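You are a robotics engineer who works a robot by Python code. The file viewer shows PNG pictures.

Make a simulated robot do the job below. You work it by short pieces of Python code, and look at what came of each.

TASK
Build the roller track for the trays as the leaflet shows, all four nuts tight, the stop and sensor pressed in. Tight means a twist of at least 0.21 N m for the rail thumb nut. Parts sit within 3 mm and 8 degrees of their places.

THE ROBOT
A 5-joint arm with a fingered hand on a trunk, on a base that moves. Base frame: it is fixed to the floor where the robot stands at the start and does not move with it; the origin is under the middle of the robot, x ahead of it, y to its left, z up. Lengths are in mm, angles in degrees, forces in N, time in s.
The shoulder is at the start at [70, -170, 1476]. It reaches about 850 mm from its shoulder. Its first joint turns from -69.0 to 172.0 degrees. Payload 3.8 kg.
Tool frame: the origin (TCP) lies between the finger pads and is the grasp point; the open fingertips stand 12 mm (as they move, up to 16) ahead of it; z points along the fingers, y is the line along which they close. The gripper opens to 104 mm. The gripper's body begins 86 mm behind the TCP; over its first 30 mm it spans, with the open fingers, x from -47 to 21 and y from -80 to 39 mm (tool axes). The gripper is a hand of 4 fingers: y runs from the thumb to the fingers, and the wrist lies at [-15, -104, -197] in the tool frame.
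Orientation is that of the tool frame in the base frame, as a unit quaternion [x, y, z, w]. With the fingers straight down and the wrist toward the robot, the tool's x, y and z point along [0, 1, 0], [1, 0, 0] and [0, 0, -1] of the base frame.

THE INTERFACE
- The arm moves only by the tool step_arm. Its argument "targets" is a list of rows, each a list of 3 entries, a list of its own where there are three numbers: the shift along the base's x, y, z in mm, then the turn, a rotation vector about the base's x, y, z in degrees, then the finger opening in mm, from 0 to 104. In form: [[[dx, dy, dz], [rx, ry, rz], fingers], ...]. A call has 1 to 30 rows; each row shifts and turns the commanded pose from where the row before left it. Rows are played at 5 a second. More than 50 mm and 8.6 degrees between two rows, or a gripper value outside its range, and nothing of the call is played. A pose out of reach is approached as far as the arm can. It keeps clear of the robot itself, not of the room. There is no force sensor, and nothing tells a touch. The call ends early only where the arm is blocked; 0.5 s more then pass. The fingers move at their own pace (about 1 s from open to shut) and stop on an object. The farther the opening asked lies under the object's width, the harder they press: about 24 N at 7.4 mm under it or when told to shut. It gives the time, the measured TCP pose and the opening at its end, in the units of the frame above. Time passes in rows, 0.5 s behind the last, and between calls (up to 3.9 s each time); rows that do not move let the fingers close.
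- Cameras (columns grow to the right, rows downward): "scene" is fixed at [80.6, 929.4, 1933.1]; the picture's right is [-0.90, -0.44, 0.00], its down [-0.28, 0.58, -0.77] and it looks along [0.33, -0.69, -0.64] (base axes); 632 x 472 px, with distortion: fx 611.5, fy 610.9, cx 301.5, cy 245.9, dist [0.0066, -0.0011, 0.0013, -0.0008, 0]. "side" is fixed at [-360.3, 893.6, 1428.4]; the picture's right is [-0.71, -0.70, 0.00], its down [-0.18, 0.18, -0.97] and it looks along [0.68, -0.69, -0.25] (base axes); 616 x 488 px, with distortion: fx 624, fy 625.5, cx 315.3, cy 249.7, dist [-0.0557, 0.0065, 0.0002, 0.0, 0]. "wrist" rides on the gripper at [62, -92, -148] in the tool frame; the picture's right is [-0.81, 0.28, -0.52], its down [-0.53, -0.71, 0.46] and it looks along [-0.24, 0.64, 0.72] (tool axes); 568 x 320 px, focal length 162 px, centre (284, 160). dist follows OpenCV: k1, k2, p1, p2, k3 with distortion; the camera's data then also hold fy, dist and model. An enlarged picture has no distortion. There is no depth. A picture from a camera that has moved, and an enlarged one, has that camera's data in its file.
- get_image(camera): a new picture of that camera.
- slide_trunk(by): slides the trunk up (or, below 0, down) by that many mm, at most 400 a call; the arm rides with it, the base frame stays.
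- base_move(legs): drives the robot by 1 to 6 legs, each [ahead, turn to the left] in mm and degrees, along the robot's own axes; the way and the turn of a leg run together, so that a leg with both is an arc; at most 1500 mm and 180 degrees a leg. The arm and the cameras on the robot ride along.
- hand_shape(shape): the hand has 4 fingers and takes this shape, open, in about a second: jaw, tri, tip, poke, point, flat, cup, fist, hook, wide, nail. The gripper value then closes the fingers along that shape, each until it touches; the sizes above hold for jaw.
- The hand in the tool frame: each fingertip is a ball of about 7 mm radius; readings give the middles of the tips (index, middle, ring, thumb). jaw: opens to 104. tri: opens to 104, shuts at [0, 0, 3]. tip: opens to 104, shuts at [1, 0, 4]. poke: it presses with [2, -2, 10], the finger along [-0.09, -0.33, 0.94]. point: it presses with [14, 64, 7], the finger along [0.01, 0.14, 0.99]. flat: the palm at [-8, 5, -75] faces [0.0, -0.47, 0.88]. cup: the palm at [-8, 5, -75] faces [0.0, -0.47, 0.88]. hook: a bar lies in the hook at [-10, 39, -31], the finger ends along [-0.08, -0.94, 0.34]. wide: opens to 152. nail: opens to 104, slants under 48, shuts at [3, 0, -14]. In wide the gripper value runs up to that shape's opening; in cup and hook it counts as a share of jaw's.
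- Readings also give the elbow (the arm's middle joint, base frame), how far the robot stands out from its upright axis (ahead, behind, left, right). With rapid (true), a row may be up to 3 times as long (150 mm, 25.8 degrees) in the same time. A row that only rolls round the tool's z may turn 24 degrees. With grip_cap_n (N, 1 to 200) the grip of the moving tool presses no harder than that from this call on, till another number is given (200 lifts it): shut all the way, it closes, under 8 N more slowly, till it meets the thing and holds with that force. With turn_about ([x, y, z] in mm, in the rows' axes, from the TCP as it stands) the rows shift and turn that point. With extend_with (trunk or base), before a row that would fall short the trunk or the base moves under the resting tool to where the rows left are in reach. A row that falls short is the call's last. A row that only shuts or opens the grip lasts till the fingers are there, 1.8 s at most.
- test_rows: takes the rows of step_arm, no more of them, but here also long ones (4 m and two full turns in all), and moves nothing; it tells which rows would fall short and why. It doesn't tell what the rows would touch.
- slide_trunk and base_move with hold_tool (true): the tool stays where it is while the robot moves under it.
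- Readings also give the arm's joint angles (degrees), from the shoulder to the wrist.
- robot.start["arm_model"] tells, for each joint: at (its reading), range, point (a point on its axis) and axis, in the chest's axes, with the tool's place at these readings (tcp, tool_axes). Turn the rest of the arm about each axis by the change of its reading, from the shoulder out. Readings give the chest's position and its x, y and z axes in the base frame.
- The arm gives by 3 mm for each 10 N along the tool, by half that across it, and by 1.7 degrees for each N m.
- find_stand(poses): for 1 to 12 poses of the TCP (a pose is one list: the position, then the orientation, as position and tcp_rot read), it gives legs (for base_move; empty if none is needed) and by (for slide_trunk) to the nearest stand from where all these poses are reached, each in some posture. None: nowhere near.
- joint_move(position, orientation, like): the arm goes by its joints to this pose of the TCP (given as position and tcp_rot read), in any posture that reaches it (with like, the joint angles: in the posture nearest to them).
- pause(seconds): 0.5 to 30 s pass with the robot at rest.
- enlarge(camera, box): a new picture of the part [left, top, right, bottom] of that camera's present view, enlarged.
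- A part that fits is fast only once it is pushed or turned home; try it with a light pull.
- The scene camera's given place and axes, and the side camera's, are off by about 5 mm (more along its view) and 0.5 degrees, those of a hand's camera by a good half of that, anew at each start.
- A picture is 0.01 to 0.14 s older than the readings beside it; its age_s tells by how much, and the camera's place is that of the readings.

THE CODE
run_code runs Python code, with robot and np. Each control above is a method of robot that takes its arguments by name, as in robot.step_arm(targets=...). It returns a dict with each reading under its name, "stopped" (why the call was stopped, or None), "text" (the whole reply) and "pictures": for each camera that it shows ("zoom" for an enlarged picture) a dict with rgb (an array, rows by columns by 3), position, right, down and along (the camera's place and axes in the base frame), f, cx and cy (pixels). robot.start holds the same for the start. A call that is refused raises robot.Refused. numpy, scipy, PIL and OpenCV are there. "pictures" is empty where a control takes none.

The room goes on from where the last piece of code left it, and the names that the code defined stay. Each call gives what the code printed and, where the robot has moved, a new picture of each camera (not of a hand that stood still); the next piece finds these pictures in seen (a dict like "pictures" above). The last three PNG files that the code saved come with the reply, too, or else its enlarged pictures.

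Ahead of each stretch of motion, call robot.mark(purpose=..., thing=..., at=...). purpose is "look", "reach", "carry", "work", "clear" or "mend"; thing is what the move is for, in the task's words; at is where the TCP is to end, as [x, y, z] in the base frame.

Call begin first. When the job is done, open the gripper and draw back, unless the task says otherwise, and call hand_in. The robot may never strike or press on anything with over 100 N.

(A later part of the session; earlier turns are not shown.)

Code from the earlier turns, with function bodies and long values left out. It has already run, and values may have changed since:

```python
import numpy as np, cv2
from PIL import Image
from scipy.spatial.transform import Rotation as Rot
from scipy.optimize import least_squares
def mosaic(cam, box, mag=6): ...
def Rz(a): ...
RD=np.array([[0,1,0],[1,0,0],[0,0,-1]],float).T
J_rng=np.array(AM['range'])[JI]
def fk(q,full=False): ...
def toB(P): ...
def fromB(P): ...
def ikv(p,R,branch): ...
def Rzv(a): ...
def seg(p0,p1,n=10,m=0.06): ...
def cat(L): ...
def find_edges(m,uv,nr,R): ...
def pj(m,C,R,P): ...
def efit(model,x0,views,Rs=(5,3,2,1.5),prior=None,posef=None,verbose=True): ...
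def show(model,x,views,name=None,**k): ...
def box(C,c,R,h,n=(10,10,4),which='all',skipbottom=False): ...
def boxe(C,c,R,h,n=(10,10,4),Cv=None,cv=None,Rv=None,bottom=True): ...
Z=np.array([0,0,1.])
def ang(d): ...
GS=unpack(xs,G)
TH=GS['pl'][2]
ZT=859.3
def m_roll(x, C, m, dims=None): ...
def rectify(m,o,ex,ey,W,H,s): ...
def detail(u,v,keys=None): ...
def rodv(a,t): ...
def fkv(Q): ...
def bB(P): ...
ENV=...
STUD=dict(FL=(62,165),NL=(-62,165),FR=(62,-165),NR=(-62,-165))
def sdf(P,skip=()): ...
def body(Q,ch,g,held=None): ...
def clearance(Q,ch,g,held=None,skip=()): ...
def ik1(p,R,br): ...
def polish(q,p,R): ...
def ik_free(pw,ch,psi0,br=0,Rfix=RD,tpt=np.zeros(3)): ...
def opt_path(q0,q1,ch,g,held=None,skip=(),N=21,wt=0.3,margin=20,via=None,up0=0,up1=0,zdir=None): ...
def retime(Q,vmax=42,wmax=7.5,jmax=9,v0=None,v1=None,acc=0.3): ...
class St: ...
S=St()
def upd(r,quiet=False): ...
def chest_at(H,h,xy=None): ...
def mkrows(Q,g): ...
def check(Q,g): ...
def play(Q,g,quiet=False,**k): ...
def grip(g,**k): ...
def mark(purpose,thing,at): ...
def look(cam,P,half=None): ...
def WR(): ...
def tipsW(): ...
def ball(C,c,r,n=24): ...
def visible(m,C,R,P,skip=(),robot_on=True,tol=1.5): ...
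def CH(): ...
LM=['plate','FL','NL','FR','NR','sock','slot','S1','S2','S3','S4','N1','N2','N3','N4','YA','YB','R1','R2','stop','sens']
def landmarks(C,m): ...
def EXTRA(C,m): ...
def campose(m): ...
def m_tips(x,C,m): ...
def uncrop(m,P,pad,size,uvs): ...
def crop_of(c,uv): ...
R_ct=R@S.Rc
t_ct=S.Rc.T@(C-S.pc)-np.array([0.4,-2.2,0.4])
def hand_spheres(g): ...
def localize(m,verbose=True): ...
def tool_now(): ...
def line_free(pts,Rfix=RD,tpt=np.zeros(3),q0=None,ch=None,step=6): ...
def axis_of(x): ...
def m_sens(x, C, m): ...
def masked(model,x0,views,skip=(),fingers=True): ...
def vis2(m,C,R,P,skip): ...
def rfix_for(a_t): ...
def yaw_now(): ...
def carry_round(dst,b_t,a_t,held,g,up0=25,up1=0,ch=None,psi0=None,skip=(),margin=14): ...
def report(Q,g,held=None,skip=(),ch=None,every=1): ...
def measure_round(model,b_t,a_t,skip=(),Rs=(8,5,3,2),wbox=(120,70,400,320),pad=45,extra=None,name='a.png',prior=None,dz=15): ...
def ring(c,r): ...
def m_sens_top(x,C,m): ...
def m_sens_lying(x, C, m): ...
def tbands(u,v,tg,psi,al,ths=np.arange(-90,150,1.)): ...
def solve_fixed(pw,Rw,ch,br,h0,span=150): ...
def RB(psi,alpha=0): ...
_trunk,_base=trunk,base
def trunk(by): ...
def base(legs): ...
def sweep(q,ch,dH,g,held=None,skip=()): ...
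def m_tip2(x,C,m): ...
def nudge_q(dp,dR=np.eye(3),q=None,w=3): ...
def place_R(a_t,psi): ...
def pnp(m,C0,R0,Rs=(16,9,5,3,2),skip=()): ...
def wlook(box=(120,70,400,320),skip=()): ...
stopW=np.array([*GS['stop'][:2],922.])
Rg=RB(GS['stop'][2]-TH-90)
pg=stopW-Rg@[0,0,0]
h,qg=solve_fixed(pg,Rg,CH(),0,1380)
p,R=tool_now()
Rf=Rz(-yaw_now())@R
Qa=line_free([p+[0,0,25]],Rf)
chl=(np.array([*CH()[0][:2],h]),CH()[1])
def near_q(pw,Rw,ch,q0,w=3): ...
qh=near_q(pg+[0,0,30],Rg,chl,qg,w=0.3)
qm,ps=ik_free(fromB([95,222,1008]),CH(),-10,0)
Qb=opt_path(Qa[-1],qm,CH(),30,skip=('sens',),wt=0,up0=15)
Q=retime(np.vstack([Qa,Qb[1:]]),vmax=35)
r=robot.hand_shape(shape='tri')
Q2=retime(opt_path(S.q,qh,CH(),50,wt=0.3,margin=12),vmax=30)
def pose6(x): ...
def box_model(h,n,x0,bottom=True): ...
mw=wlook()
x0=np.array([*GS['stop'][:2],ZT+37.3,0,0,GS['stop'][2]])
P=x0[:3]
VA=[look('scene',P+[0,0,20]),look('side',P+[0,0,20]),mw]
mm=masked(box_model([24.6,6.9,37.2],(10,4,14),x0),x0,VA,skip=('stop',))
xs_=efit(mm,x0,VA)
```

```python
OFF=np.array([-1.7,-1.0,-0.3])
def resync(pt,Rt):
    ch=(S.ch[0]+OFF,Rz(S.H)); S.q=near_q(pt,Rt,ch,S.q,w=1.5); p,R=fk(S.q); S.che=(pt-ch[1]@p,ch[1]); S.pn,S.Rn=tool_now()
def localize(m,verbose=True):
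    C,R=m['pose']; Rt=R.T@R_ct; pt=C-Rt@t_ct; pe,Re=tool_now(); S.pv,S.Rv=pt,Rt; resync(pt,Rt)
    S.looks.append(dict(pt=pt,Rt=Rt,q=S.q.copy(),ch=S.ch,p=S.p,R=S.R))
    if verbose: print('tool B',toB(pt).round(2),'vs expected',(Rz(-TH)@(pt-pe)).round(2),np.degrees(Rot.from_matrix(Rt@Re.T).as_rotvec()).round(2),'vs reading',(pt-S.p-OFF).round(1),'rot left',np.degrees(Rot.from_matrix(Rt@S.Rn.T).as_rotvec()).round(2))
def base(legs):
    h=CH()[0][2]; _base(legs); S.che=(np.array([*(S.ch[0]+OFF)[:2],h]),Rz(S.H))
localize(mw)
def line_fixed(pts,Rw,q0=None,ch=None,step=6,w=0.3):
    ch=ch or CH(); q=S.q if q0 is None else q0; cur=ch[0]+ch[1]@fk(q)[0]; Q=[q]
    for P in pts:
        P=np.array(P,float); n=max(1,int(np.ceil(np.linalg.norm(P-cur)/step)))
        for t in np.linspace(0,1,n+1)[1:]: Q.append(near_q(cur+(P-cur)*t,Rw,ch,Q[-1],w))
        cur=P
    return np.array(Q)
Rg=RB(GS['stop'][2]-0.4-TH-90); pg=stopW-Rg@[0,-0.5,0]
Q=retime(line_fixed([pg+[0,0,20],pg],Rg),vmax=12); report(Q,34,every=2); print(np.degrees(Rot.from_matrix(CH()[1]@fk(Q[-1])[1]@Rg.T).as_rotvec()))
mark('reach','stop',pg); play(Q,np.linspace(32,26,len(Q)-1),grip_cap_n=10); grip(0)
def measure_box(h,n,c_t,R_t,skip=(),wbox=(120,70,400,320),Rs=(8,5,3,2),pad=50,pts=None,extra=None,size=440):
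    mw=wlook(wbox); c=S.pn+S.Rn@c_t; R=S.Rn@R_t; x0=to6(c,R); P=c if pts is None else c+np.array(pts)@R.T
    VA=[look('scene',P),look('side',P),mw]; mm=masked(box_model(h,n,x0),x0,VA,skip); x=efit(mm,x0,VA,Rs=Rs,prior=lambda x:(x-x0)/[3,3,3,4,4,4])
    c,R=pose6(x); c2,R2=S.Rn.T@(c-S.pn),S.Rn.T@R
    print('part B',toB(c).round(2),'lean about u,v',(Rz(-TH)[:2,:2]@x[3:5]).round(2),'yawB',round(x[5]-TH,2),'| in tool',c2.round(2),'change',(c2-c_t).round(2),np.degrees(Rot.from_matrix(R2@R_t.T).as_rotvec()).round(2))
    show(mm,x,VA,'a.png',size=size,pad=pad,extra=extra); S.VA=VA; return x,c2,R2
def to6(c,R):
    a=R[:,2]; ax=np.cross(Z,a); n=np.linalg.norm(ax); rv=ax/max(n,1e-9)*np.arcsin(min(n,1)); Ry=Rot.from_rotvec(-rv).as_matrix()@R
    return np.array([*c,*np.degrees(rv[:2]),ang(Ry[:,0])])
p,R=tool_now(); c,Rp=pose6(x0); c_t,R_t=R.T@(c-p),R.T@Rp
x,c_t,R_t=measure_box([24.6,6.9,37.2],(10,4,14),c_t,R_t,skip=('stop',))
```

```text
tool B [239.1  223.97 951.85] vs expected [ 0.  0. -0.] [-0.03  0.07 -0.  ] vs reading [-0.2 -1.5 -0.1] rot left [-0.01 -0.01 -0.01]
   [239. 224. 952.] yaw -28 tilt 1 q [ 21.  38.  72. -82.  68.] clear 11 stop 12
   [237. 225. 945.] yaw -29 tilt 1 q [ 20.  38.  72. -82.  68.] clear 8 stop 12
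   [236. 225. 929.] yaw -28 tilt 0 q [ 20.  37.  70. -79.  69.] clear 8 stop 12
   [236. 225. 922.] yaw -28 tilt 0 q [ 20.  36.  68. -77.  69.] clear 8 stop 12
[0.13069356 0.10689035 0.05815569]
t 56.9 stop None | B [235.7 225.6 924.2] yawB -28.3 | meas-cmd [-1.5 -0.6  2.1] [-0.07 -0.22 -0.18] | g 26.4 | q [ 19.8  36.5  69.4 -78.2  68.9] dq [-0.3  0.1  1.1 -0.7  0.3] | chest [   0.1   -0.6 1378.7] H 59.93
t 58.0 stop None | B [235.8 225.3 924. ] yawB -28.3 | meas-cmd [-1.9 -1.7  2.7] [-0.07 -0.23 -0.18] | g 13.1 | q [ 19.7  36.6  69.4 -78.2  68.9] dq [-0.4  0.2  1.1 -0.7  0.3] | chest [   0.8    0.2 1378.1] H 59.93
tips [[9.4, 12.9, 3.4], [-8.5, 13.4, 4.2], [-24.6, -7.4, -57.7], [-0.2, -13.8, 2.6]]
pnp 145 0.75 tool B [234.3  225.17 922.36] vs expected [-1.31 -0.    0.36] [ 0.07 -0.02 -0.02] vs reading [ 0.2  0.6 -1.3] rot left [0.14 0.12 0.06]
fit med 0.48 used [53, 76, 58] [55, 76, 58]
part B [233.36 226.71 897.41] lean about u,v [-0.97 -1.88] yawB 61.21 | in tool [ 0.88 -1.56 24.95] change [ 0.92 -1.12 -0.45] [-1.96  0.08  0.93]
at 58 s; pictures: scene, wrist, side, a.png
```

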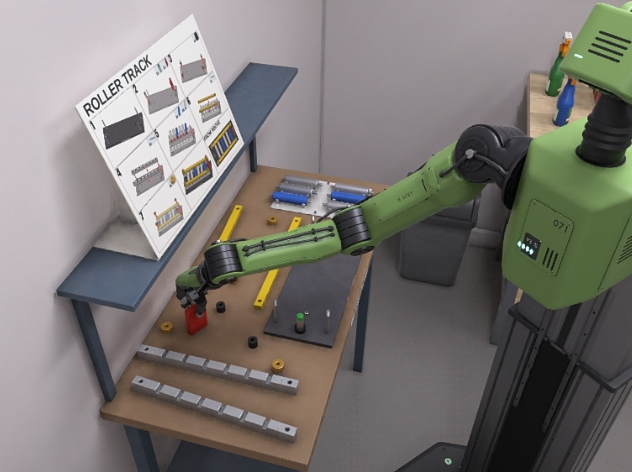

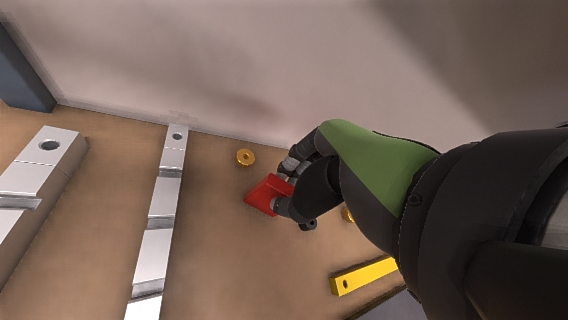

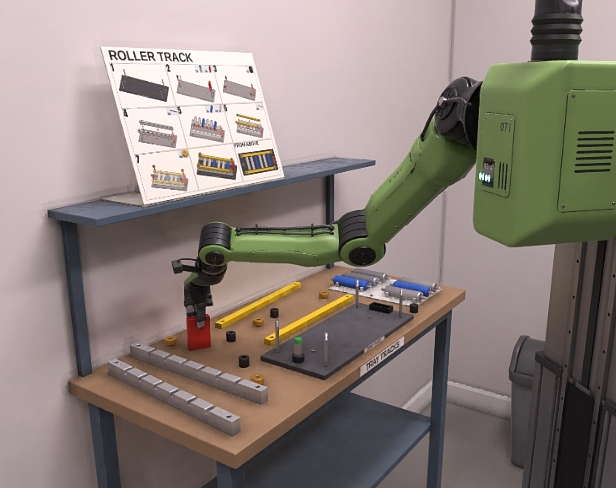

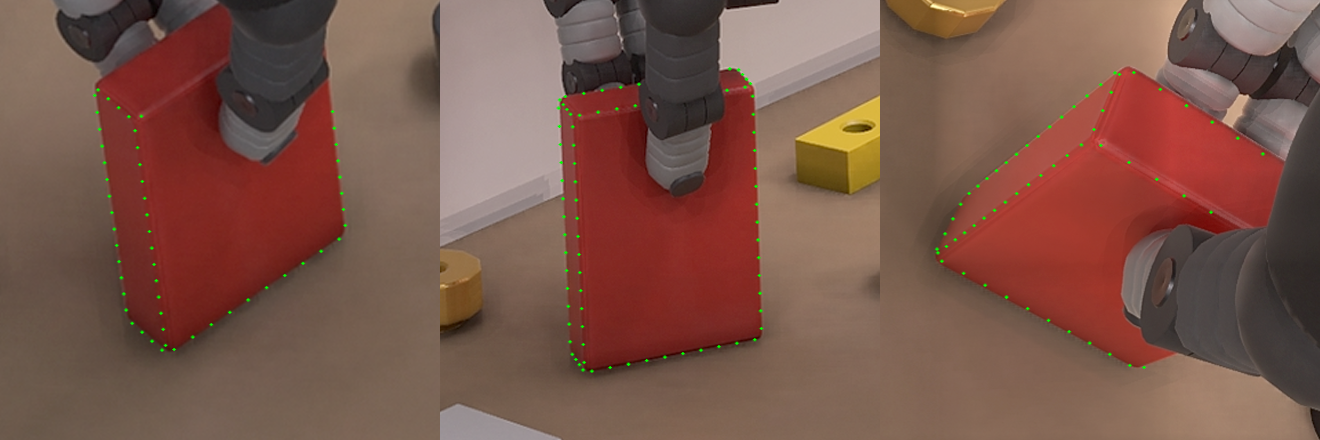

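```python
def boxe(C,c,R,h,n=(10,10,4),Cv=None,cv=None,Rv=None,bottom=True,silonly=False):
    L=box(C,c,R,h); V=L if cv is None else box(C if Cv is None else Cv,cv,Rv,h)
    return cat([seg(l[4],l[5],n[l[2]],m=0.12 if n[l[2]]<6 else 0.04) for l,v in zip(L,V) if ((v[0]!=v[1]) if silonly else (v[0] or v[1])) and (bottom or l[2]==2 or l[3]>0)])
def box_model(h,n,x0,bottom=True,silonly=True):
    cv,Rv=pose6(x0)
    def f(x,C,m):
        c,R=pose6(x); return boxe(C,c,R,h,n,cv=cv,Rv=Rv,bottom=bottom,silonly=silonly)
    return f
ENV.pop('stop',None)
def held_box(c_t,R_t,h,r):
    g=[np.linspace(-(a-r),a-r,max(1,int(np.ceil(2*(a-r)/(1.5*r)))+1)) if a>r else [0] for a in h]
    return np.array([[*(c_t+R_t@[i,j,k]),r] for i in g[0] for j in g[1] for k in g[2]])
held=held_box(c_t,R_t,[25,7,37.5],7)
def tool_for(cB_,yawB,c_t,R_t,near=None):
    best=None
    for y in (yawB,yawB+180):
        R=Rz(TH+y)@R_t.T; d=abs((ang(R[:,1])-TH-near+180)%360-180)
        if best is None or d<best[0]: best=(d,fromB(cB_)-R@c_t,R)
    return best[1:]
pw,Rw=tool_for([0,-180,ZT+12+37.3],0,c_t,R_t,near=-90)
for t in (12,13,14,15,16,17):
    ch=(CH()[0],Rz(TH+t)); h,q=solve_fixed(pw,Rw,ch,0,1400)
    if h: print(t,round(h),q.round(),clearance(q,(np.array([*ch[0][:2],h]),ch[1]),14))
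def q_pos(pw,ch,q0,Rw,w=0.3,m=5):
    """reach this point exactly, with the orientation as near Rw as the joints allow"""
    p1=ch[1].T@(pw-ch[0]); R1=ch[1].T@Rw
    def f(q):
        a,b=fk(q); return np.r_[a-p1,np.degrees(Rot.from_matrix(b@R1.T).as_rotvec())*w]
    lo,hi=J_rng[:,0]+m,J_rng[:,1]-m
    return least_squares(f,np.clip(q0,lo+.1,hi-.1),bounds=(lo,hi)).x
ch=(CH()[0],Rz(TH+14.5)); h,qp=solve_fixed(pw,Rw,ch,0,1400)
qc=q_pos(pw+[0,0,90],ch,qp,Rw); print(qc.round(),sweep(qc,CH(),TH+14.5-S.H,14,held))
Q=retime(opt_path(S.q,qc,CH(),14,held=held,wt=0.2,up0=20,margin=14),vmax=32); report(Q,14,held,every=2); print(check(Q,0))
```

```text
12 1382 [   8.   35.   92. -105.   95.] (36.3, 'slot', 0, 0)
13 1404 [   6.   35.   89. -102.   97.] (36.3, 'slot', 0, 0)
14 1424 [  5.  35.  86. -98.  98.] (36.3, 'slot', 0, 0)
15 1443 [  4.  34.  83. -95. 100.] (36.3, 'slot', 0, 0)
16 1460 [  3.  34.  81. -92. 101.] (36.3, 'slot', 0, 0)
17 1476 [  3.  34.  78. -89. 102.] (36.3, 'slot', 0, 0)
[  -2.   47.  114. -110.  102.] (23.0, 'FR', 0, 53, -32)
   [234. 225. 922.] yaw -28 tilt 0 q [ 20.  37.  69. -78.  69.] clear 1 bench 25
   [230. 224. 946.] yaw -31 tilt 2 q [ 18.  38.  75. -83.  73.] clear 24 bench 25
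   [188. 207. 980.] yaw -39 tilt 5 q [ 11.  41.  91. -97.  84.] clear 50 S2 25
   [ 143.  188. 1009.] yaw -45 tilt 10 q [   2.   45.  108. -107.   97.] clear 68 FL 26
   [ 124.  181. 1023.] yaw -47 tilt 13 q [  -2.   47.  114. -110.  102.] clear 55 FL 25
every row is in reach
at 58 s; pictures: scene, wrist, side
```

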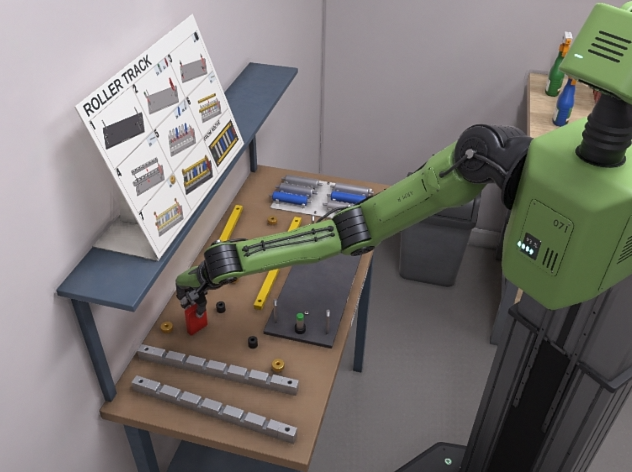

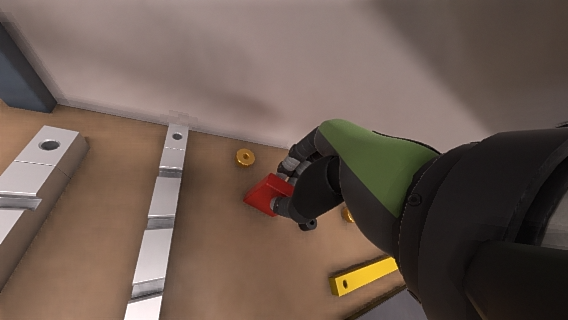

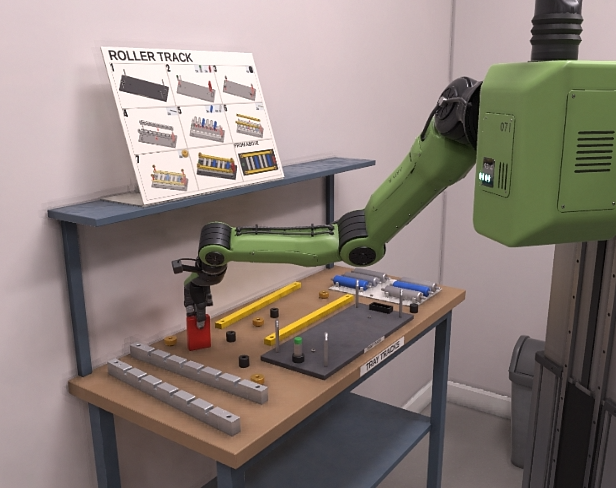

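```python
mark('carry','stop',pw)
play(Q,0); base([[0,(TH+13.6-S.H)/1.01]])
h,qp=solve_fixed(pw,Rw,CH(),0,1410); print(h,qp.round())
trunk(h+20-CH()[0][2])
Q=retime(opt_path(S.q,qp,CH(),14,held=held,wt=0.2,up1=20,margin=14),vmax=25); c=clearance(Q,CH(),14,held); t=check(Q,0); print(c,t)
assert c[0]>3 and t.startswith('every')
play(Q,0); print(S.tips.tolist())
slotpts=np.array([fromB([su*28.4,-180+sv*11.4,ZT+26]) for su in np.linspace(-1,1,9) for sv in (-1,1)])
x,c_t,R_t=measure_box([24.6,6.9,37.2],(12,5,16),c_t,R_t,extra=slotpts,Rs=(10,6,3,2),pad=30)
```

```text
t 60.2 stop None | B [ 125.7  180.9 1024. ] yawB -46.9 | meas-cmd [ 0.5 -0.7  0.7] [0.01 0.19 0.  ] | g 12.4 | q [  -1.8   47.   114.2 -110.2  101.9] dq [ 0.5 -0.1 -0.1 -0.2 -0.5] | chest [   0.6    0.1 1378.1] H 59.93
t 62.4 stop None | B [  -1.7 -187.2 1025.1] yawB -82.7 | meas-cmd [ 1.1 -0.7  1.8] [0.05 0.11 0.26] | g 12.4 | q [  -1.7   46.9  114.2 -110.3  101.8] dq [ 0.6 -0.2 -0.1 -0.3 -0.6] | chest [   0.7    0.3 1378.1] H 23.87
1423.6154418105298 [  5.  35.  87. -98.  98.]
t 63.8 stop None | B [  -0.9 -186.6 1089.4] yawB -82.7 | meas-cmd [2.1 0.2 0.8] [0.01 0.23 0.2 ] | g 12.4 | q [  -1.7   46.9  114.2 -110.3  101.8] dq [ 0.6 -0.2 -0.1 -0.3 -0.6] | chest [   0.1   -0.3 1443.5] H 23.92
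(5.8, 'slot', 9, 53) every row is in reach
t 65.9 stop None | B [   3.8 -181.7  954. ] yawB -89.2 | meas-cmd [3.3 0.4 0.7] [0.05 0.29 0.14] | g 12.6 | q [  5.7  34.5  86.2 -98.7  97.6] dq [ 0.7 -0.1 -0.3 -0.5 -0.6] | chest [  -0.    -0.1 1443.6] H 23.92
[[9.4, 12.0, 4.3], [-9.3, 11.8, 3.8], [-25.0, -5.0, -66.4], [1.1, -13.8, 2.5]]
pnp 423 0.77 tool B [   0.54 -182.52  954.73] vs expected [ 1.4  -0.05  1.25] [0.16 0.21 0.14] vs reading [-1.4 -0.4  1. ] rot left [0.16 0.01 0.01]
fit med 0.29 used [59, 59, 42] [59, 59, 42]
part B [   1.1  -180.38  929.11] lean about u,v [2.49 0.63] yawB -0.62 | in tool [ 0.66 -1.19 25.68] change [-0.23  0.38  0.72] [ 2.47 -0.39  0.76]
at 66 s; pictures: scene, wrist, side, a.png
```

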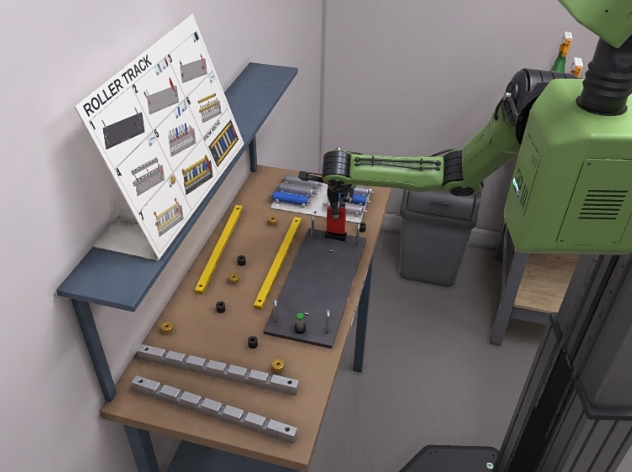

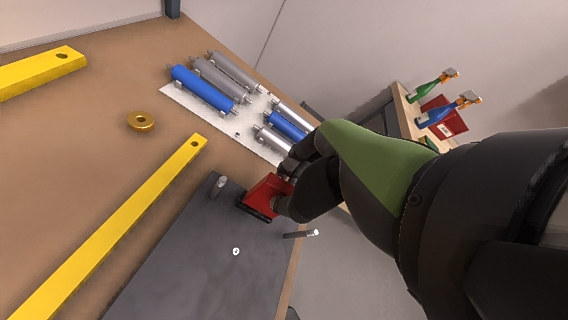

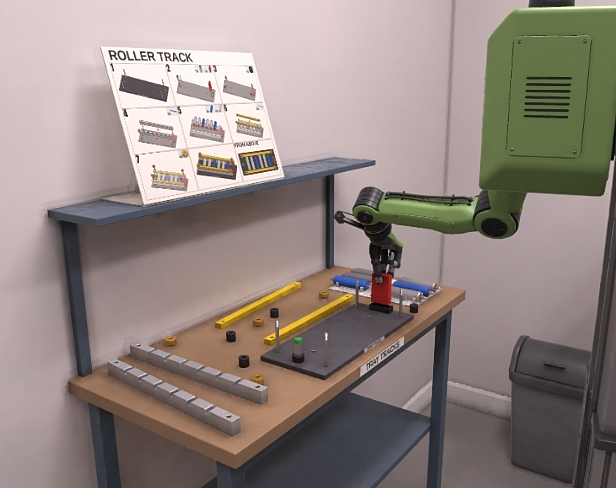

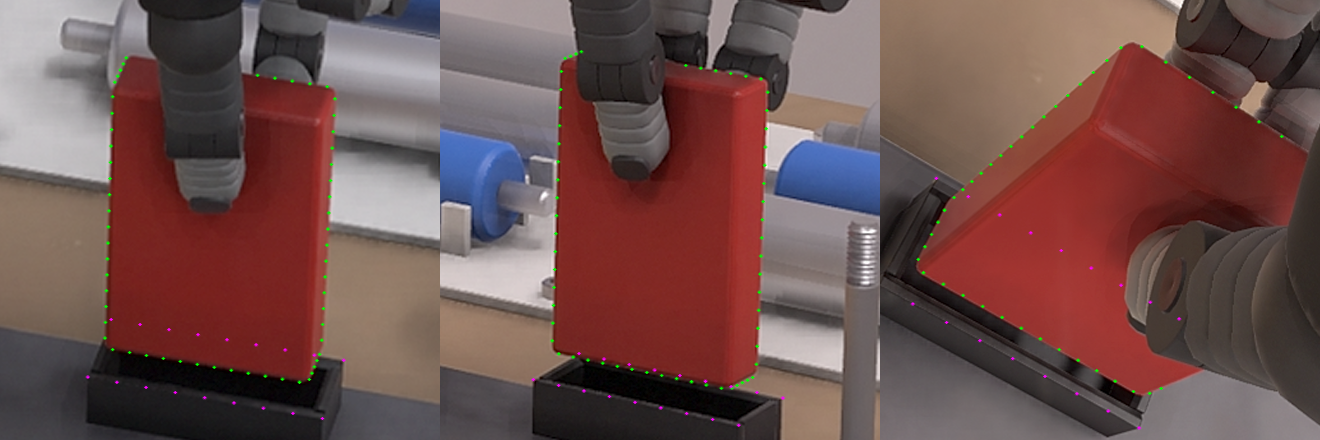

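```python
pw,Rw=tool_for([0,-180,ZT+12+37.3],0,c_t,R_t,near=-90); h,qp=solve_fixed(pw,Rw,CH(),0,1420); gap=CH()[0][2]-h; print(h,gap,(qp-S.q).round(2))
if gap<17: qp=near_q(pw+[0,0,17],Rw,CH(),qp,w=1)
if gap>24: qp=near_q(pw+[0,0,22],Rw,CH(),qp,w=1)
print(np.degrees(Rot.from_matrix(CH()[1]@fk(qp)[1]@Rw.T).as_rotvec()))
play(retime(np.array([S.q,qp]),vmax=6,wmax=2),0)
x,c_t,R_t=measure_box([24.6,6.9,37.2],(12,5,16),c_t,R_t,extra=slotpts,pad=30)
c,R=pose6(x); print('foot',toB(c-R[:,2]*37.3).round(2))
```

```text
1377.5729434047996 65.74642696809428 [-0.47  2.6   8.36 -7.47 -0.41]
[2.26139226 0.1782958  0.19208991]
t 67.0 stop None | B [   1.7 -178.8  957.1] yawB -88.2 | meas-cmd [0.6 1.8 0.6] [-0.   -0.07  0.27] | g 12.6 | q [  4.2  34.9  88.4 -98.2  98.1] dq [-0.1 -0.   0.5 -0.2 -0.1] | chest [  -0.1   -0.2 1443.6] H 23.92
pnp 427 0.77 tool B [  -1.35 -181.42  956.93] vs expected [-0.39 -0.19  0.53] [ 0.08 -0.27  0.3 ] vs reading [-0.8 -2.1  0.1] rot left [0.14 0.01 0.01]
fit med 0.28 used [59, 58, 42] [59, 58, 42]
part B [  -0.32 -179.23  931.51] lean about u,v [ 2.32 -0.39] yawB 0.58 | in tool [ 0.67 -1.38 25.49] change [ 0.01 -0.19 -0.19] [ 0.17 -0.07 -0.09]
foot [  -0.07 -177.72  894.24]
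at 67 s; pictures: scene, wrist, side, a.png
```

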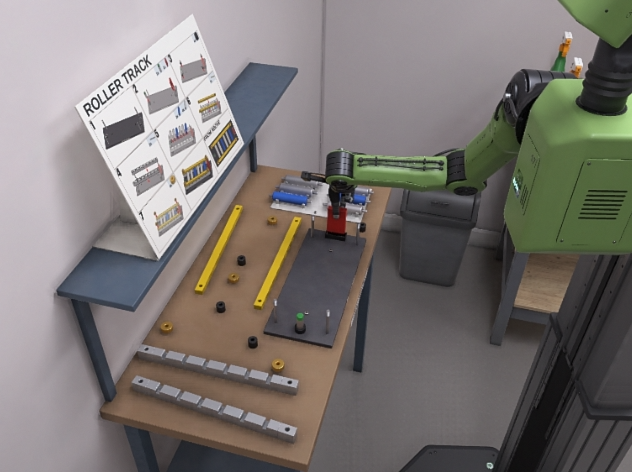

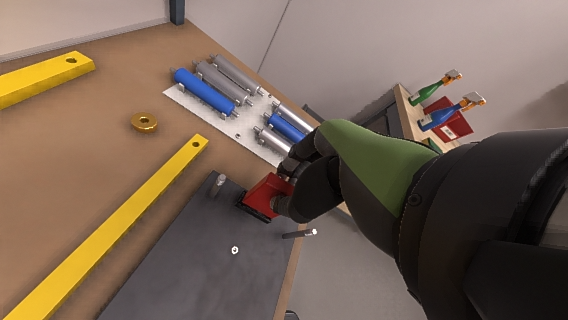

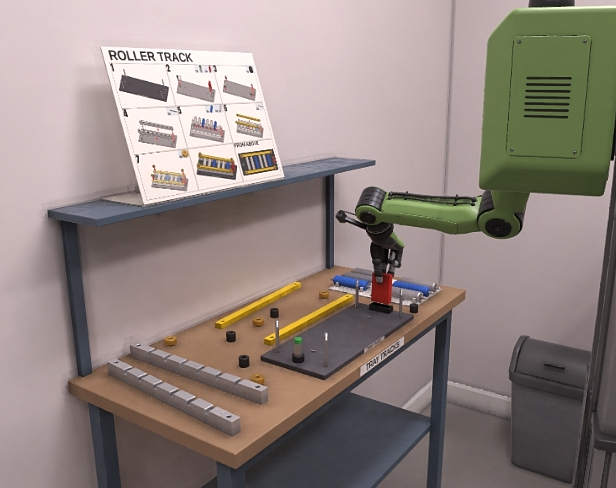

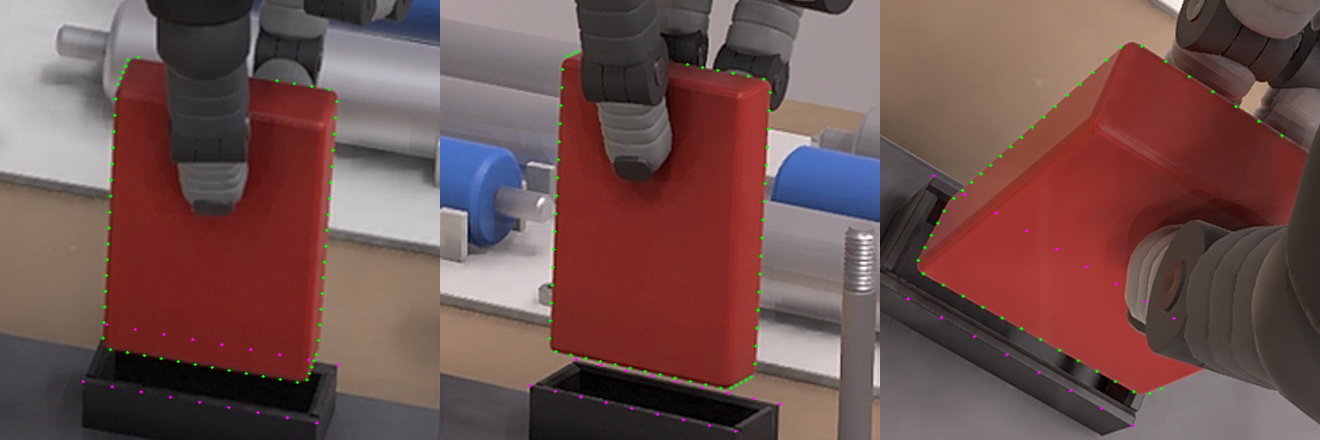

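```python
ft=S.Rn.T@(c-R[:,2]*37.3-S.pn)
def q_point(pt_t,pw,Rw,q0=None,ch=None,w=0.5):
    ch=ch or CH(); q0=S.q if q0 is None else q0; p1=ch[1].T@(pw-ch[0]); R1=ch[1].T@Rw
    def f(q):
        a,b=fk(q); return np.r_[a+b@pt_t-p1,np.degrees(Rot.from_matrix(b@R1.T).as_rotvec())*w]
    return least_squares(f,q0).x
q1=q_point(ft,fromB([0,-180.1,893]),Rz(-0.5)@S.Rn)
mark('work','stop',pw); play(np.array([S.q,(S.q+q1)/2,q1]),0)
trunk(-(893-871.0))
def measure_stop():
    global c_t,R_t
    x,c_t,R_t=measure_box([24.6,6.9,37.2],(12,5,16),c_t,R_t,extra=slotpts,pad=30,Rs=(10,6,3,2)); c,R=pose6(x); print('foot',toB(c-R[:,2]*37.3).round(2),S.tips.tolist())
measure_stop()
```

```text
t 67.7 stop None | B [   1.1 -182.1  955.8] yawB -88.6 | meas-cmd [0.3 0.8 0. ] [0.15 0.1  0.03] | g 12.6 | q [  4.3  35.   87.9 -98.1  98.4] dq [ 0.2 -0.1  0.1 -0.4 -0.2] | chest [   0.1   -0.1 1443.6] H 23.92
t 68.7 stop None | B [   2.4 -181.1  935.1] yawB -88.6 | meas-cmd [ 1.6  0.6 -1.1] [0.3  0.11 0.02] | g 11.7 | q [  4.3  34.9  87.6 -97.7  98.5] dq [ 0.2 -0.2 -0.2 -0.  -0.1] | chest [  -0.1    1.5 1423.9] H 23.93
pnp 393 0.73 tool B [  -1.   -182.45  934.31] vs expected [0.31 1.26 0.62] [ 0.23 -0.06  0.09] vs reading [-1.4 -1.  -0.5] rot left [0.18 0.02 0.02]
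fit med 0.24 used [37, 38, 21] [37, 38, 21]
part B [   0.03 -179.96  908.97] lean about u,v [-0.05 -0.21] yawB -0.44 | in tool [ 0.63 -1.71 25.41] change [-0.04 -0.33 -0.08] [-2.33 -0.32  0.55]
foot [   0.17 -179.99  871.67] [[9.4, 12.0, 4.3], [-9.3, 10.4, 2.4], [-25.0, -5.0, -66.4], [0.4, -14.6, 3.4]]
at 69 s; pictures: scene, wrist, side, a.png
```

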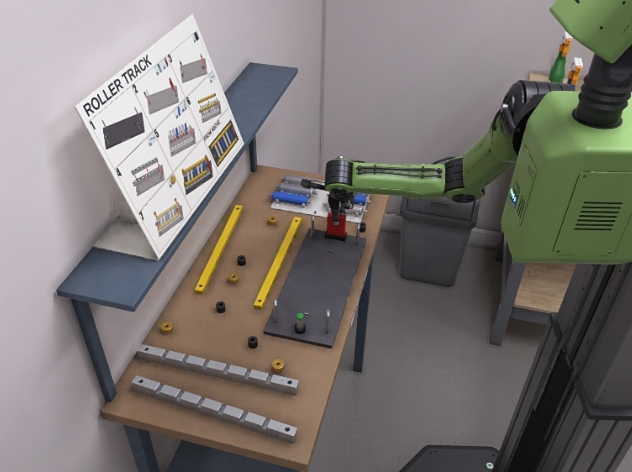

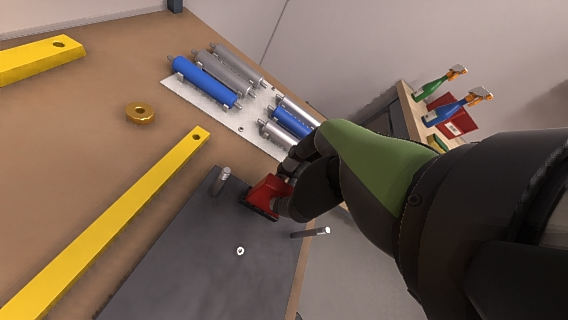

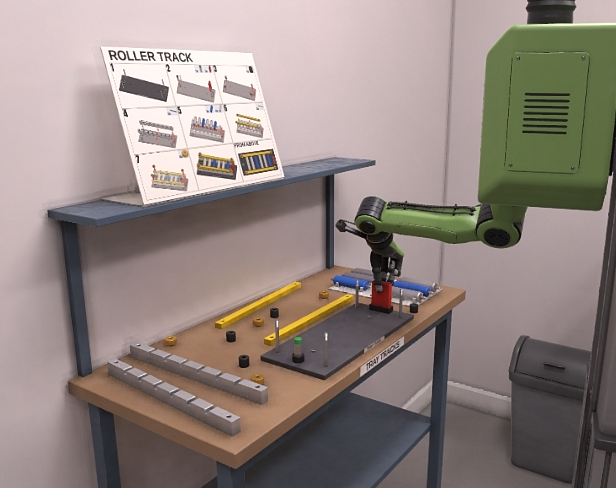

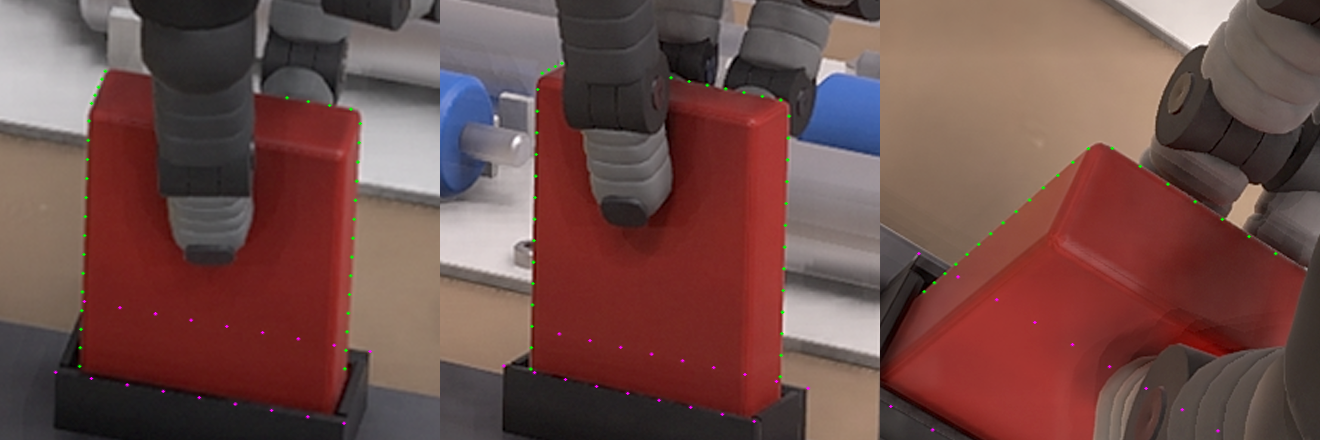

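```python
p,R=tool_now(); mark('work','stop',p+[0,0,-5])
Q=line_fixed([p+[0,0,-6.5]],R,step=1.7); Q=np.vstack([Q[:1],Q]); play(Q,0,grip_cap_n=20); measure_stop()
a1=np.array(Image.open('a.png'))
p2,R2=tool_now(); Q=line_fixed([p2+[0,0,6.5+3.5]],R,step=2.5); mark('work','stop',p+[0,0,3.5]); play(Q,0,grip_cap_n=4)
c_t=c_t+[0,0,2]; measure_stop()
```

```text
t 69.9 stop None | B [   2.9 -180.5  932.1] yawB -88.6 | meas-cmd [3.1 2.5 3.9] [ 0.07 -0.08 -0.05] | g 11.0 | q [  4.6  34.7  86.9 -97.   98.5] dq [ 0.6 -0.   0.5 -1.  -0.2] | chest [  -2.     1.2 1422.9] H 23.90
pnp 383 0.74 tool B [  -0.55 -182.52  933.22] vs expected [ 0.44 -0.06  5.41] [-0.02 -0.23  0.01] vs reading [-1.4 -1.5  1.4] rot left [0.17 0.01 0.01]
fit med 0.24 used [37, 43, 21] [37, 44, 21]
part B [   0.03 -179.97  908.54] lean about u,v [ 0.54 -0.18] yawB -0.24 | in tool [ 0.09 -1.73 24.76] change [-0.54 -0.03 -0.65] [ 0.46 -0.26 -0.15]
foot [   0.14 -179.62  871.24] [[9.2, 11.3, 3.5], [-10.3, 10.7, 3.1], [-25.0, -5.0, -66.4], [0.2, -13.8, 2.7]]
t 71.2 stop None | B [   2.2 -181.6  936.6] yawB -88.7 | meas-cmd [-2.1  1.4 -8.2] [ 0.49  0.4  -0.03] | g 11.9 | q [  4.3  35.   87.9 -98.1  98.4] dq [-0.3 -0.5 -0.7  0.8  0.2] | chest [   1.2   -0.1 1424.6] H 23.93
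pnp 414 0.72 tool B [  -0.96 -183.2   935.45] vs expected [-0.41 -0.69 -7.77] [ 0.43  0.17 -0.01] vs reading [-1.1 -1.1 -0.9] rot left [0.04 0.   0.  ]
fit med 0.23 used [38, 35, 21] [38, 35, 21]
part B [   0.03 -179.97  908.93] lean about u,v [ 0.04 -0.21] yawB -0.32 | in tool [ 0.65 -2.4  26.62] change [ 0.56 -0.67 -0.14] [-0.39  0.4  -0.02]
foot [   0.17 -179.94  871.63] [[8.4, 12.6, 3.0], [-8.2, 11.4, 2.4], [-24.6, -5.4, -64.6], [-0.3, -15.2, 2.9]]
at 71 s; pictures: scene, wrist, side, a.png
```

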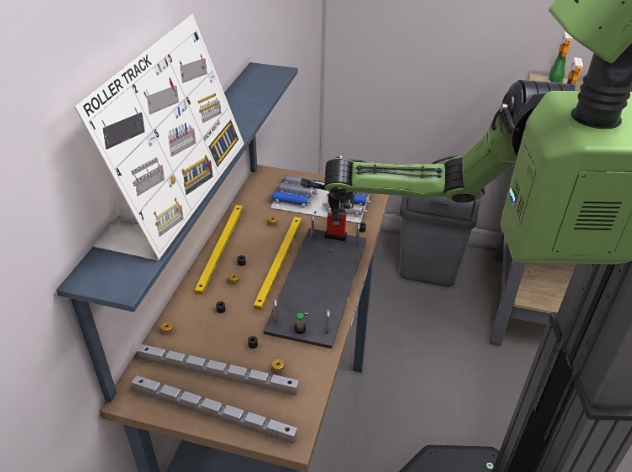

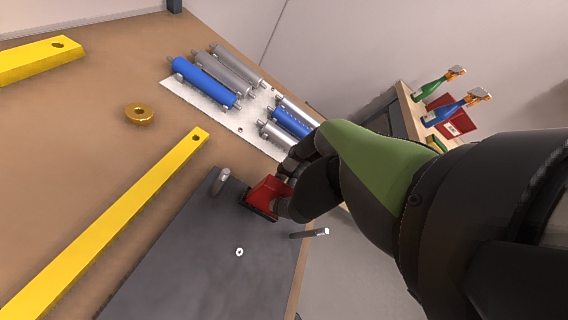

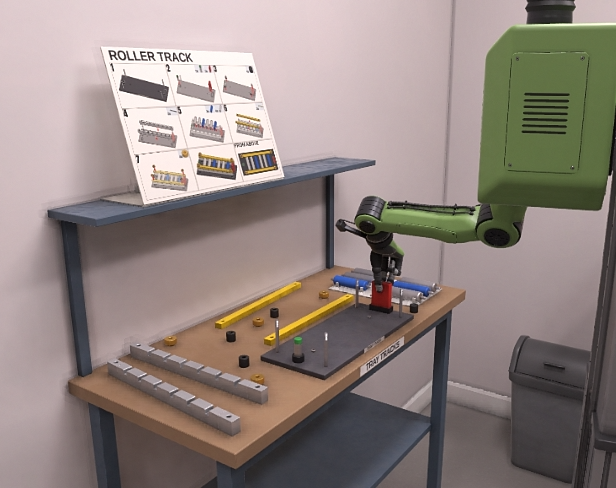

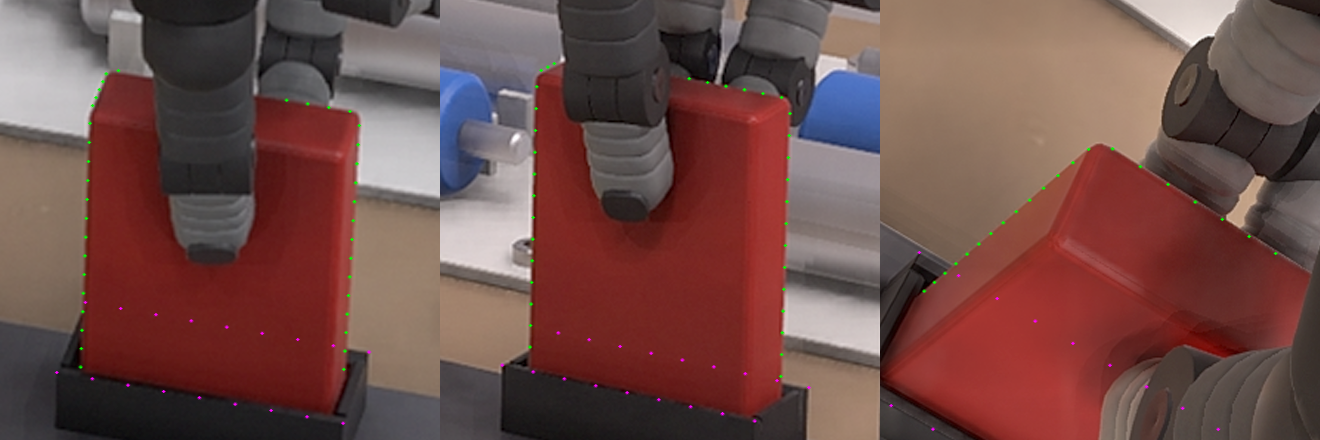

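```python
ENV['stop']=([0,-180,ZT+12+37.5],[25,7,37.5],0,0)
def free_ok(pB,ch,g,skip,br=0):
    """all straight-down solutions at this point: (psiB,q,clearance)"""
    ps=np.arange(-170,171,3.); Rs=Rzv(ps+TH)@RD; o=ikv(np.broadcast_to((fromB(pB)-ch[0])@ch[1],(len(ps),3)),ch[1].T@Rs,br); r=np.where(o[2],o[1],np.nan); out=[]
    for k in np.where(r[:-1]*r[1:]<=0)[0]:
        q=o[0][k]; mg=min(np.minimum(q-J_rng[:,0],J_rng[:,1]-q).min(),q[2]-20)
        if mg>3: out.append((ps[k],q,mg,clearance(q,ch,g,skip=skip)[0]))
    return out
def pts_for(n):
    if n in STUD: return [(*STUD[n],z) for z in (886,925,968)],(n,'plate')
    return [(*ENV[n][0][:2],z) for z in (874,905)],(n,'bench')
for t in (14,22,30,38):
  for h in (1300,1330,1360,1390,1424):
    ch=(np.array([*CH()[0][:2],h]),Rz(TH+t)); s=f'{t} {h}: '
    for n in ['S4','NR','S3','FR','S2','FL','S1','NL']:
        P,sk=pts_for(n); o=[free_ok(p,ch,30,sk) for p in P]
        if all(o):
            o=[min(a,key=lambda b:-b[2]) for a in o]; s+=f'{n} {o[0][0]:.0f}/{o[-1][0]:.0f} m{min(a[2] for a in o):.0f} c{min(a[3] for a in o):.0f} | '
        else: s+=f'{n} -- | '
    print(s)
```

```text
14 1300: S4 -- | NR -- | S3 -23/-23 m42 c24 | FR -- | S2 4/4 m27 c42 | FL 10/10 m18 c9 | S1 22/22 m17 c25 | NL 16/19 m6 c11 | 
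14 1330: S4 -- | NR -- | S3 -20/-23 m39 c24 | FR -65/-77 m5 c4 | S2 4/4 m27 c43 | FL 10/10 m24 c8 | S1 22/22 m17 c24 | NL 16/16 m9 c11 | 
14 1360: S4 -- | NR -- | S3 -20/-20 m32 c24 | FR -59/-74 m11 c4 | S2 4/4 m27 c43 | FL 10/10 m23 c8 | S1 22/22 m17 c23 | NL 16/16 m13 c11 | 
14 1390: S4 -- | NR -- | S3 -17/-20 m23 c24 | FR -53/-68 m19 c5 | S2 4/4 m26 c44 | FL 10/10 m23 c8 | S1 19/22 m17 c31 | NL 16/16 m17 c11 | 
14 1424: S4 -- | NR -- | S3 -17/-17 m6 c24 | FR -47/-62 m28 c6 | S2 7/4 m11 c38 | FL 10/10 m23 c8 | S1 19/19 m17 c30 | NL 16/16 m19 c10 | 
22 1300: S4 -- | NR -- | S3 -32/-35 m36 c26 | FR -- | S2 -2/-2 m36 c38 | FL 4/1 m15 c8 | S1 16/16 m26 c27 | NL -- | 
22 1330: S4 -- | NR -- | S3 -29/-32 m42 c26 | FR -- | S2 -2/-2 m36 c40 | FL 4/1 m21 c7 | S1 16/16 m26 c27 | NL 13/10 m5 c12 | 
22 1360: S4 -- | NR -- | S3 -29/-29 m38 c26 | FR -- | S2 -2/-2 m35 c42 | FL 4/4 m27 c6 | S1 16/16 m26 c28 | NL 13/10 m9 c12 | 
22 1390: S4 19/40 m8 c20 | NR -- | S3 -26/-29 m31 c25 | FR -- | S2 1/-2 m35 c37 | FL 7/4 m33 c9 | S1 16/16 m26 c28 | NL 13/13 m14 c12 | 
22 1424: S4 -- | NR -- | S3 -23/-26 m19 c25 | FR -- | S2 1/1 m25 c40 | FL 7/4 m32 c8 | S1 16/16 m25 c29 | NL 16/13 m19 c11 | 
30 1300: S4 -- | NR -- | S3 -47/-53 m26 c28 | FR -- | S2 -11/-14 m34 c36 | FL -5/-11 m9 c6 | S1 7/7 m29 c35 | NL -- | 
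30 1330: S4 -- | NR -- | S3 -44/-50 m32 c28 | FR -- | S2 -11/-11 m40 c40 | FL -2/-8 m16 c7 | S1 10/7 m35 c29 | NL -- | 
30 1360: S4 -- | NR -- | S3 -41/-44 m40 c28 | FR -- | S2 -8/-11 m44 c38 | FL -2/-8 m22 c5 | S1 10/10 m34 c31 | NL 13/7 m6 c11 | 
30 1390: S4 -- | NR -- | S3 -35/-41 m35 c26 | FR -- | S2 -5/-8 m43 c35 | FL 1/-5 m29 c6 | S1 10/10 m34 c34 | NL 13/7 m10 c13 | 
30 1424: S4 22/40 m10 c18 | NR -- | S3 -32/-35 m25 c26 | FR -- | S2 -5/-5 m34 c39 | FL 4/-2 m36 c8 | S1 13/10 m33 c28 | NL 16/10 m16 c11 | 
38 1300: S4 -- | NR -- | S3 -77/-83 m14 c18 | FR -- | S2 -26/-26 m27 c40 | FL -- | S1 -2/-2 m25 c34 | NL -- | 
38 1330: S4 -- | NR -- | S3 -71/-80 m20 c19 | FR -- | S2 -20/-26 m32 c35 | FL -14/-26 m6 c6 | S1 1/-2 m30 c35 | NL -- | 
38 1360: S4 -- | NR -- | S3 -65/-71 m28 c19 | FR -- | S2 -17/-23 m39 c35 | FL -8/-20 m15 c7 | S1 4/1 m37 c32 | NL 13/1 m3 c11 | 
38 1390: S4 -- | NR -- | S3 -56/-65 m32 c24 | FR -- | S2 -14/-17 m47 c35 | FL -5/-17 m22 c6 | S1 7/4 m43 c29 | NL 13/4 m8 c13 | 
38 1424: S4 37/49 m7 c14 | NR -- | S3 -47/-56 m25 c27 | FR -- | S2 -11/-14 m39 c36 | FL -2/-11 m32 c5 | S1 7/7 m41 c33 | NL 16/10 m14 c13 |
at 71 s; pictures: none, as the robot has not moved
```

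```python
for t in (-4,0,3,6,9):
  for h in (1360,1385,1405,1424):
    ch=(np.array([*CH()[0][:2],h]),Rz(TH+t)); s=f'{t} {h}: '
    for n in ['S4','NR','S3','FR','S2','FL','S1','NL']:
        P,sk=pts_for(n); o=[free_ok(p,ch,30,sk) for p in P]
        if all(o):
            o=[min(a,key=lambda b:-b[2]) for a in o]; s+=f'{n} {o[0][0]:.0f}/{o[-1][0]:.0f} m{min(a[2] for a in o):.0f} c{min(a[3] for a in o):.0f} | '
        else: s+=f'{n} -- | '
    print(s)
```

```text
-4 1360: S4 -53/-59 m32 c14 | NR -38/-47 m21 c-5 | S3 -- | FR -32/-35 m33 c11 | S2 -- | FL 22/25 m4 c15 | S1 -- | NL -- | 
-4 1385: S4 -50/-56 m39 c15 | NR -38/-44 m27 c-5 | S3 -- | FR -32/-35 m37 c12 | S2 -- | FL 22/25 m4 c16 | S1 -- | NL -- | 
-4 1405: S4 -50/-53 m44 c14 | NR -35/-41 m32 c-6 | S3 -- | FR -29/-32 m38 c11 | S2 -- | FL 19/25 m5 c13 | S1 -- | NL -- | 
-4 1424: S4 -47/-50 m49 c17 | NR -35/-41 m35 c-5 | S3 -- | FR -29/-32 m37 c12 | S2 -- | FL 19/22 m5 c14 | S1 -- | NL -- | 
0 1360: S4 -62/-68 m27 c13 | NR -44/-53 m17 c-3 | S3 -8/-8 m8 c24 | FR -35/-41 m30 c10 | S2 13/13 m6 c42 | FL 19/22 m8 c13 | S1 28/31 m4 c27 | NL -- | 
0 1385: S4 -56/-62 m35 c14 | NR -41/-50 m23 c-4 | S3 -- | FR -35/-38 m35 c10 | S2 -- | FL 19/22 m8 c14 | S1 28/28 m4 c24 | NL -- | 
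0 1405: S4 -53/-59 m40 c15 | NR -38/-47 m29 c-5 | S3 -- | FR -32/-38 m39 c11 | S2 -- | FL 19/22 m9 c14 | S1 28/28 m5 c21 | NL -- | 
0 1424: S4 -50/-56 m46 c16 | NR -35/-44 m34 c-6 | S3 -- | FR -32/-38 m41 c11 | S2 -- | FL 16/19 m9 c11 | S1 25/28 m6 c28 | NL 19/25 m4 c9 | 
3 1360: S4 -68/-77 m21 c15 | NR -47/-59 m13 c-2 | S3 -11/-11 m16 c24 | FR -38/-44 m28 c9 | S2 10/13 m15 c44 | FL 19/19 m11 c15 | S1 28/28 m6 c22 | NL 22/25 m4 c10 | 
3 1385: S4 -62/-71 m29 c14 | NR -44/-56 m20 c-3 | S3 -- | FR -38/-44 m32 c9 | S2 -- | FL 16/19 m11 c11 | S1 25/28 m7 c28 | NL 19/25 m6 c10 | 
3 1405: S4 -59/-65 m37 c14 | NR -41/-53 m25 c-4 | S3 -- | FR -35/-41 m37 c10 | S2 -- | FL 16/19 m12 c12 | S1 25/28 m8 c27 | NL 19/22 m5 c10 | 
3 1424: S4 -56/-62 m42 c13 | NR -38/-50 m31 c-5 | S3 -- | FR -35/-41 m40 c10 | S2 -- | FL 16/19 m12 c12 | S1 25/25 m8 c25 | NL 19/22 m6 c10 | 
6 1360: S4 -80/-95 m11 c14 | NR -50/-68 m8 c-2 | S3 -14/-14 m22 c24 | FR -44/-50 m25 c7 | S2 10/10 m19 c42 | FL 16/16 m14 c12 | S1 25/28 m10 c27 | NL 19/22 m8 c10 | 
6 1385: S4 -71/-83 m22 c14 | NR -47/-65 m14 c-2 | S3 -11/-14 m11 c24 | FR -41/-47 m30 c8 | S2 10/10 m11 c41 | FL 16/16 m14 c13 | S1 25/25 m9 c24 | NL 19/22 m9 c10 | 
6 1405: S4 -65/-77 m29 c14 | NR -44/-59 m21 c-3 | S3 -- | FR -38/-47 m34 c9 | S2 -- | FL 16/16 m15 c13 | S1 25/25 m10 c23 | NL 19/22 m10 c10 | 
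6 1424: S4 -59/-68 m38 c14 | NR -41/-56 m27 c-4 | S3 -- | FR -38/-44 m39 c9 | S2 -- | FL 16/16 m15 c13 | S1 25/25 m11 c21 | NL 16/19 m9 c10 | 
9 1360: S4 -- | NR -- | S3 -14/-17 m26 c24 | FR -47/-56 m21 c6 | S2 7/7 m22 c44 | FL 13/16 m18 c10 | S1 25/25 m12 c22 | NL 19/22 m12 c10 | 
9 1385: S4 -- | NR -50/-77 m6 c-2 | S3 -14/-14 m17 c24 | FR -44/-56 m25 c7 | S2 7/7 m19 c44 | FL 13/16 m18 c10 | S1 22/25 m13 c29 | NL 19/19 m12 c10 | 
9 1405: S4 -- | NR -47/-71 m14 c-2 | S3 -14/-14 m7 c24 | FR -44/-53 m30 c7 | S2 7/7 m9 c44 | FL 13/13 m18 c10 | S1 22/22 m12 c28 | NL 16/19 m13 c10 | 
9 1424: S4 -68/-86 m27 c14 | NR -41/-65 m21 c-4 | S3 -- | FR -41/-50 m35 c8 | S2 -- | FL 13/13 m18 c10 | S1 22/22 m13 c27 | NL 16/19 m13 c10 |
at 71 s; pictures: none, as the robot has not moved
```

```python
for h in (1445,1455,1465,1475):
    ch=(np.array([*CH()[0][:2],h]),CH()[1]); s=f'{h}: '
    for n,P,sk in [('S4',(*ENV['S4'][0][:2],874),('S4','bench')),('S4+',(*ENV['S4'][0][:2],905),('S4',)),('NR+',(-62,-165,964),('NR',))]:
        for o in free_ok(P,ch,30,sk):
            s+=f'{n} psi {o[0]:.0f} q {o[1].round()} c{o[3]:.0f}'
            if n=='NR+': s+=str(clearance(o[1],(ch[0]-[0,0,78],ch[1]),28,skip=('NR','plate')))
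            s+=' | '
    print(s)
```

```text
1445: NR+ psi -101 q [  -2.   34.   98. -111.  112.] c27(15.3, 'bench', 0, 6) | NR+ psi -89 q [  -6.   36.  102. -105.  104.] c23(14.9, 'bench', 0, 6) | 
1455: S4 psi -104 q [  2.  34.  68. -86. 112.] c15 | S4 psi -77 q [ -9.  37.  78. -71.  96.] c14 | NR+ psi -77 q [-11.  37. 104. -96.  97.] c20(11.8, 'slot', 0, 1) | 
1465: S4 psi -113 q [  6.  33.  61. -87. 117.] c14 | S4 psi -68 q [-11.  37.  77. -63.  90.] c14 | NR+ psi -68 q [-14.  38. 104. -88.  92.] c18(7.4, 'stop', 0, 3) | 
1475: S4 psi -122 q [ 12.  31.  52. -87. 123.] c14 | S4 psi -59 q [-13.  38.  76. -55.  84.] c14 | NR+ psi -62 q [-16.  38. 104. -82.  89.] c16(4.2, 'stop', 0, 3) |
at 71 s; pictures: none, as the robot has not moved
```

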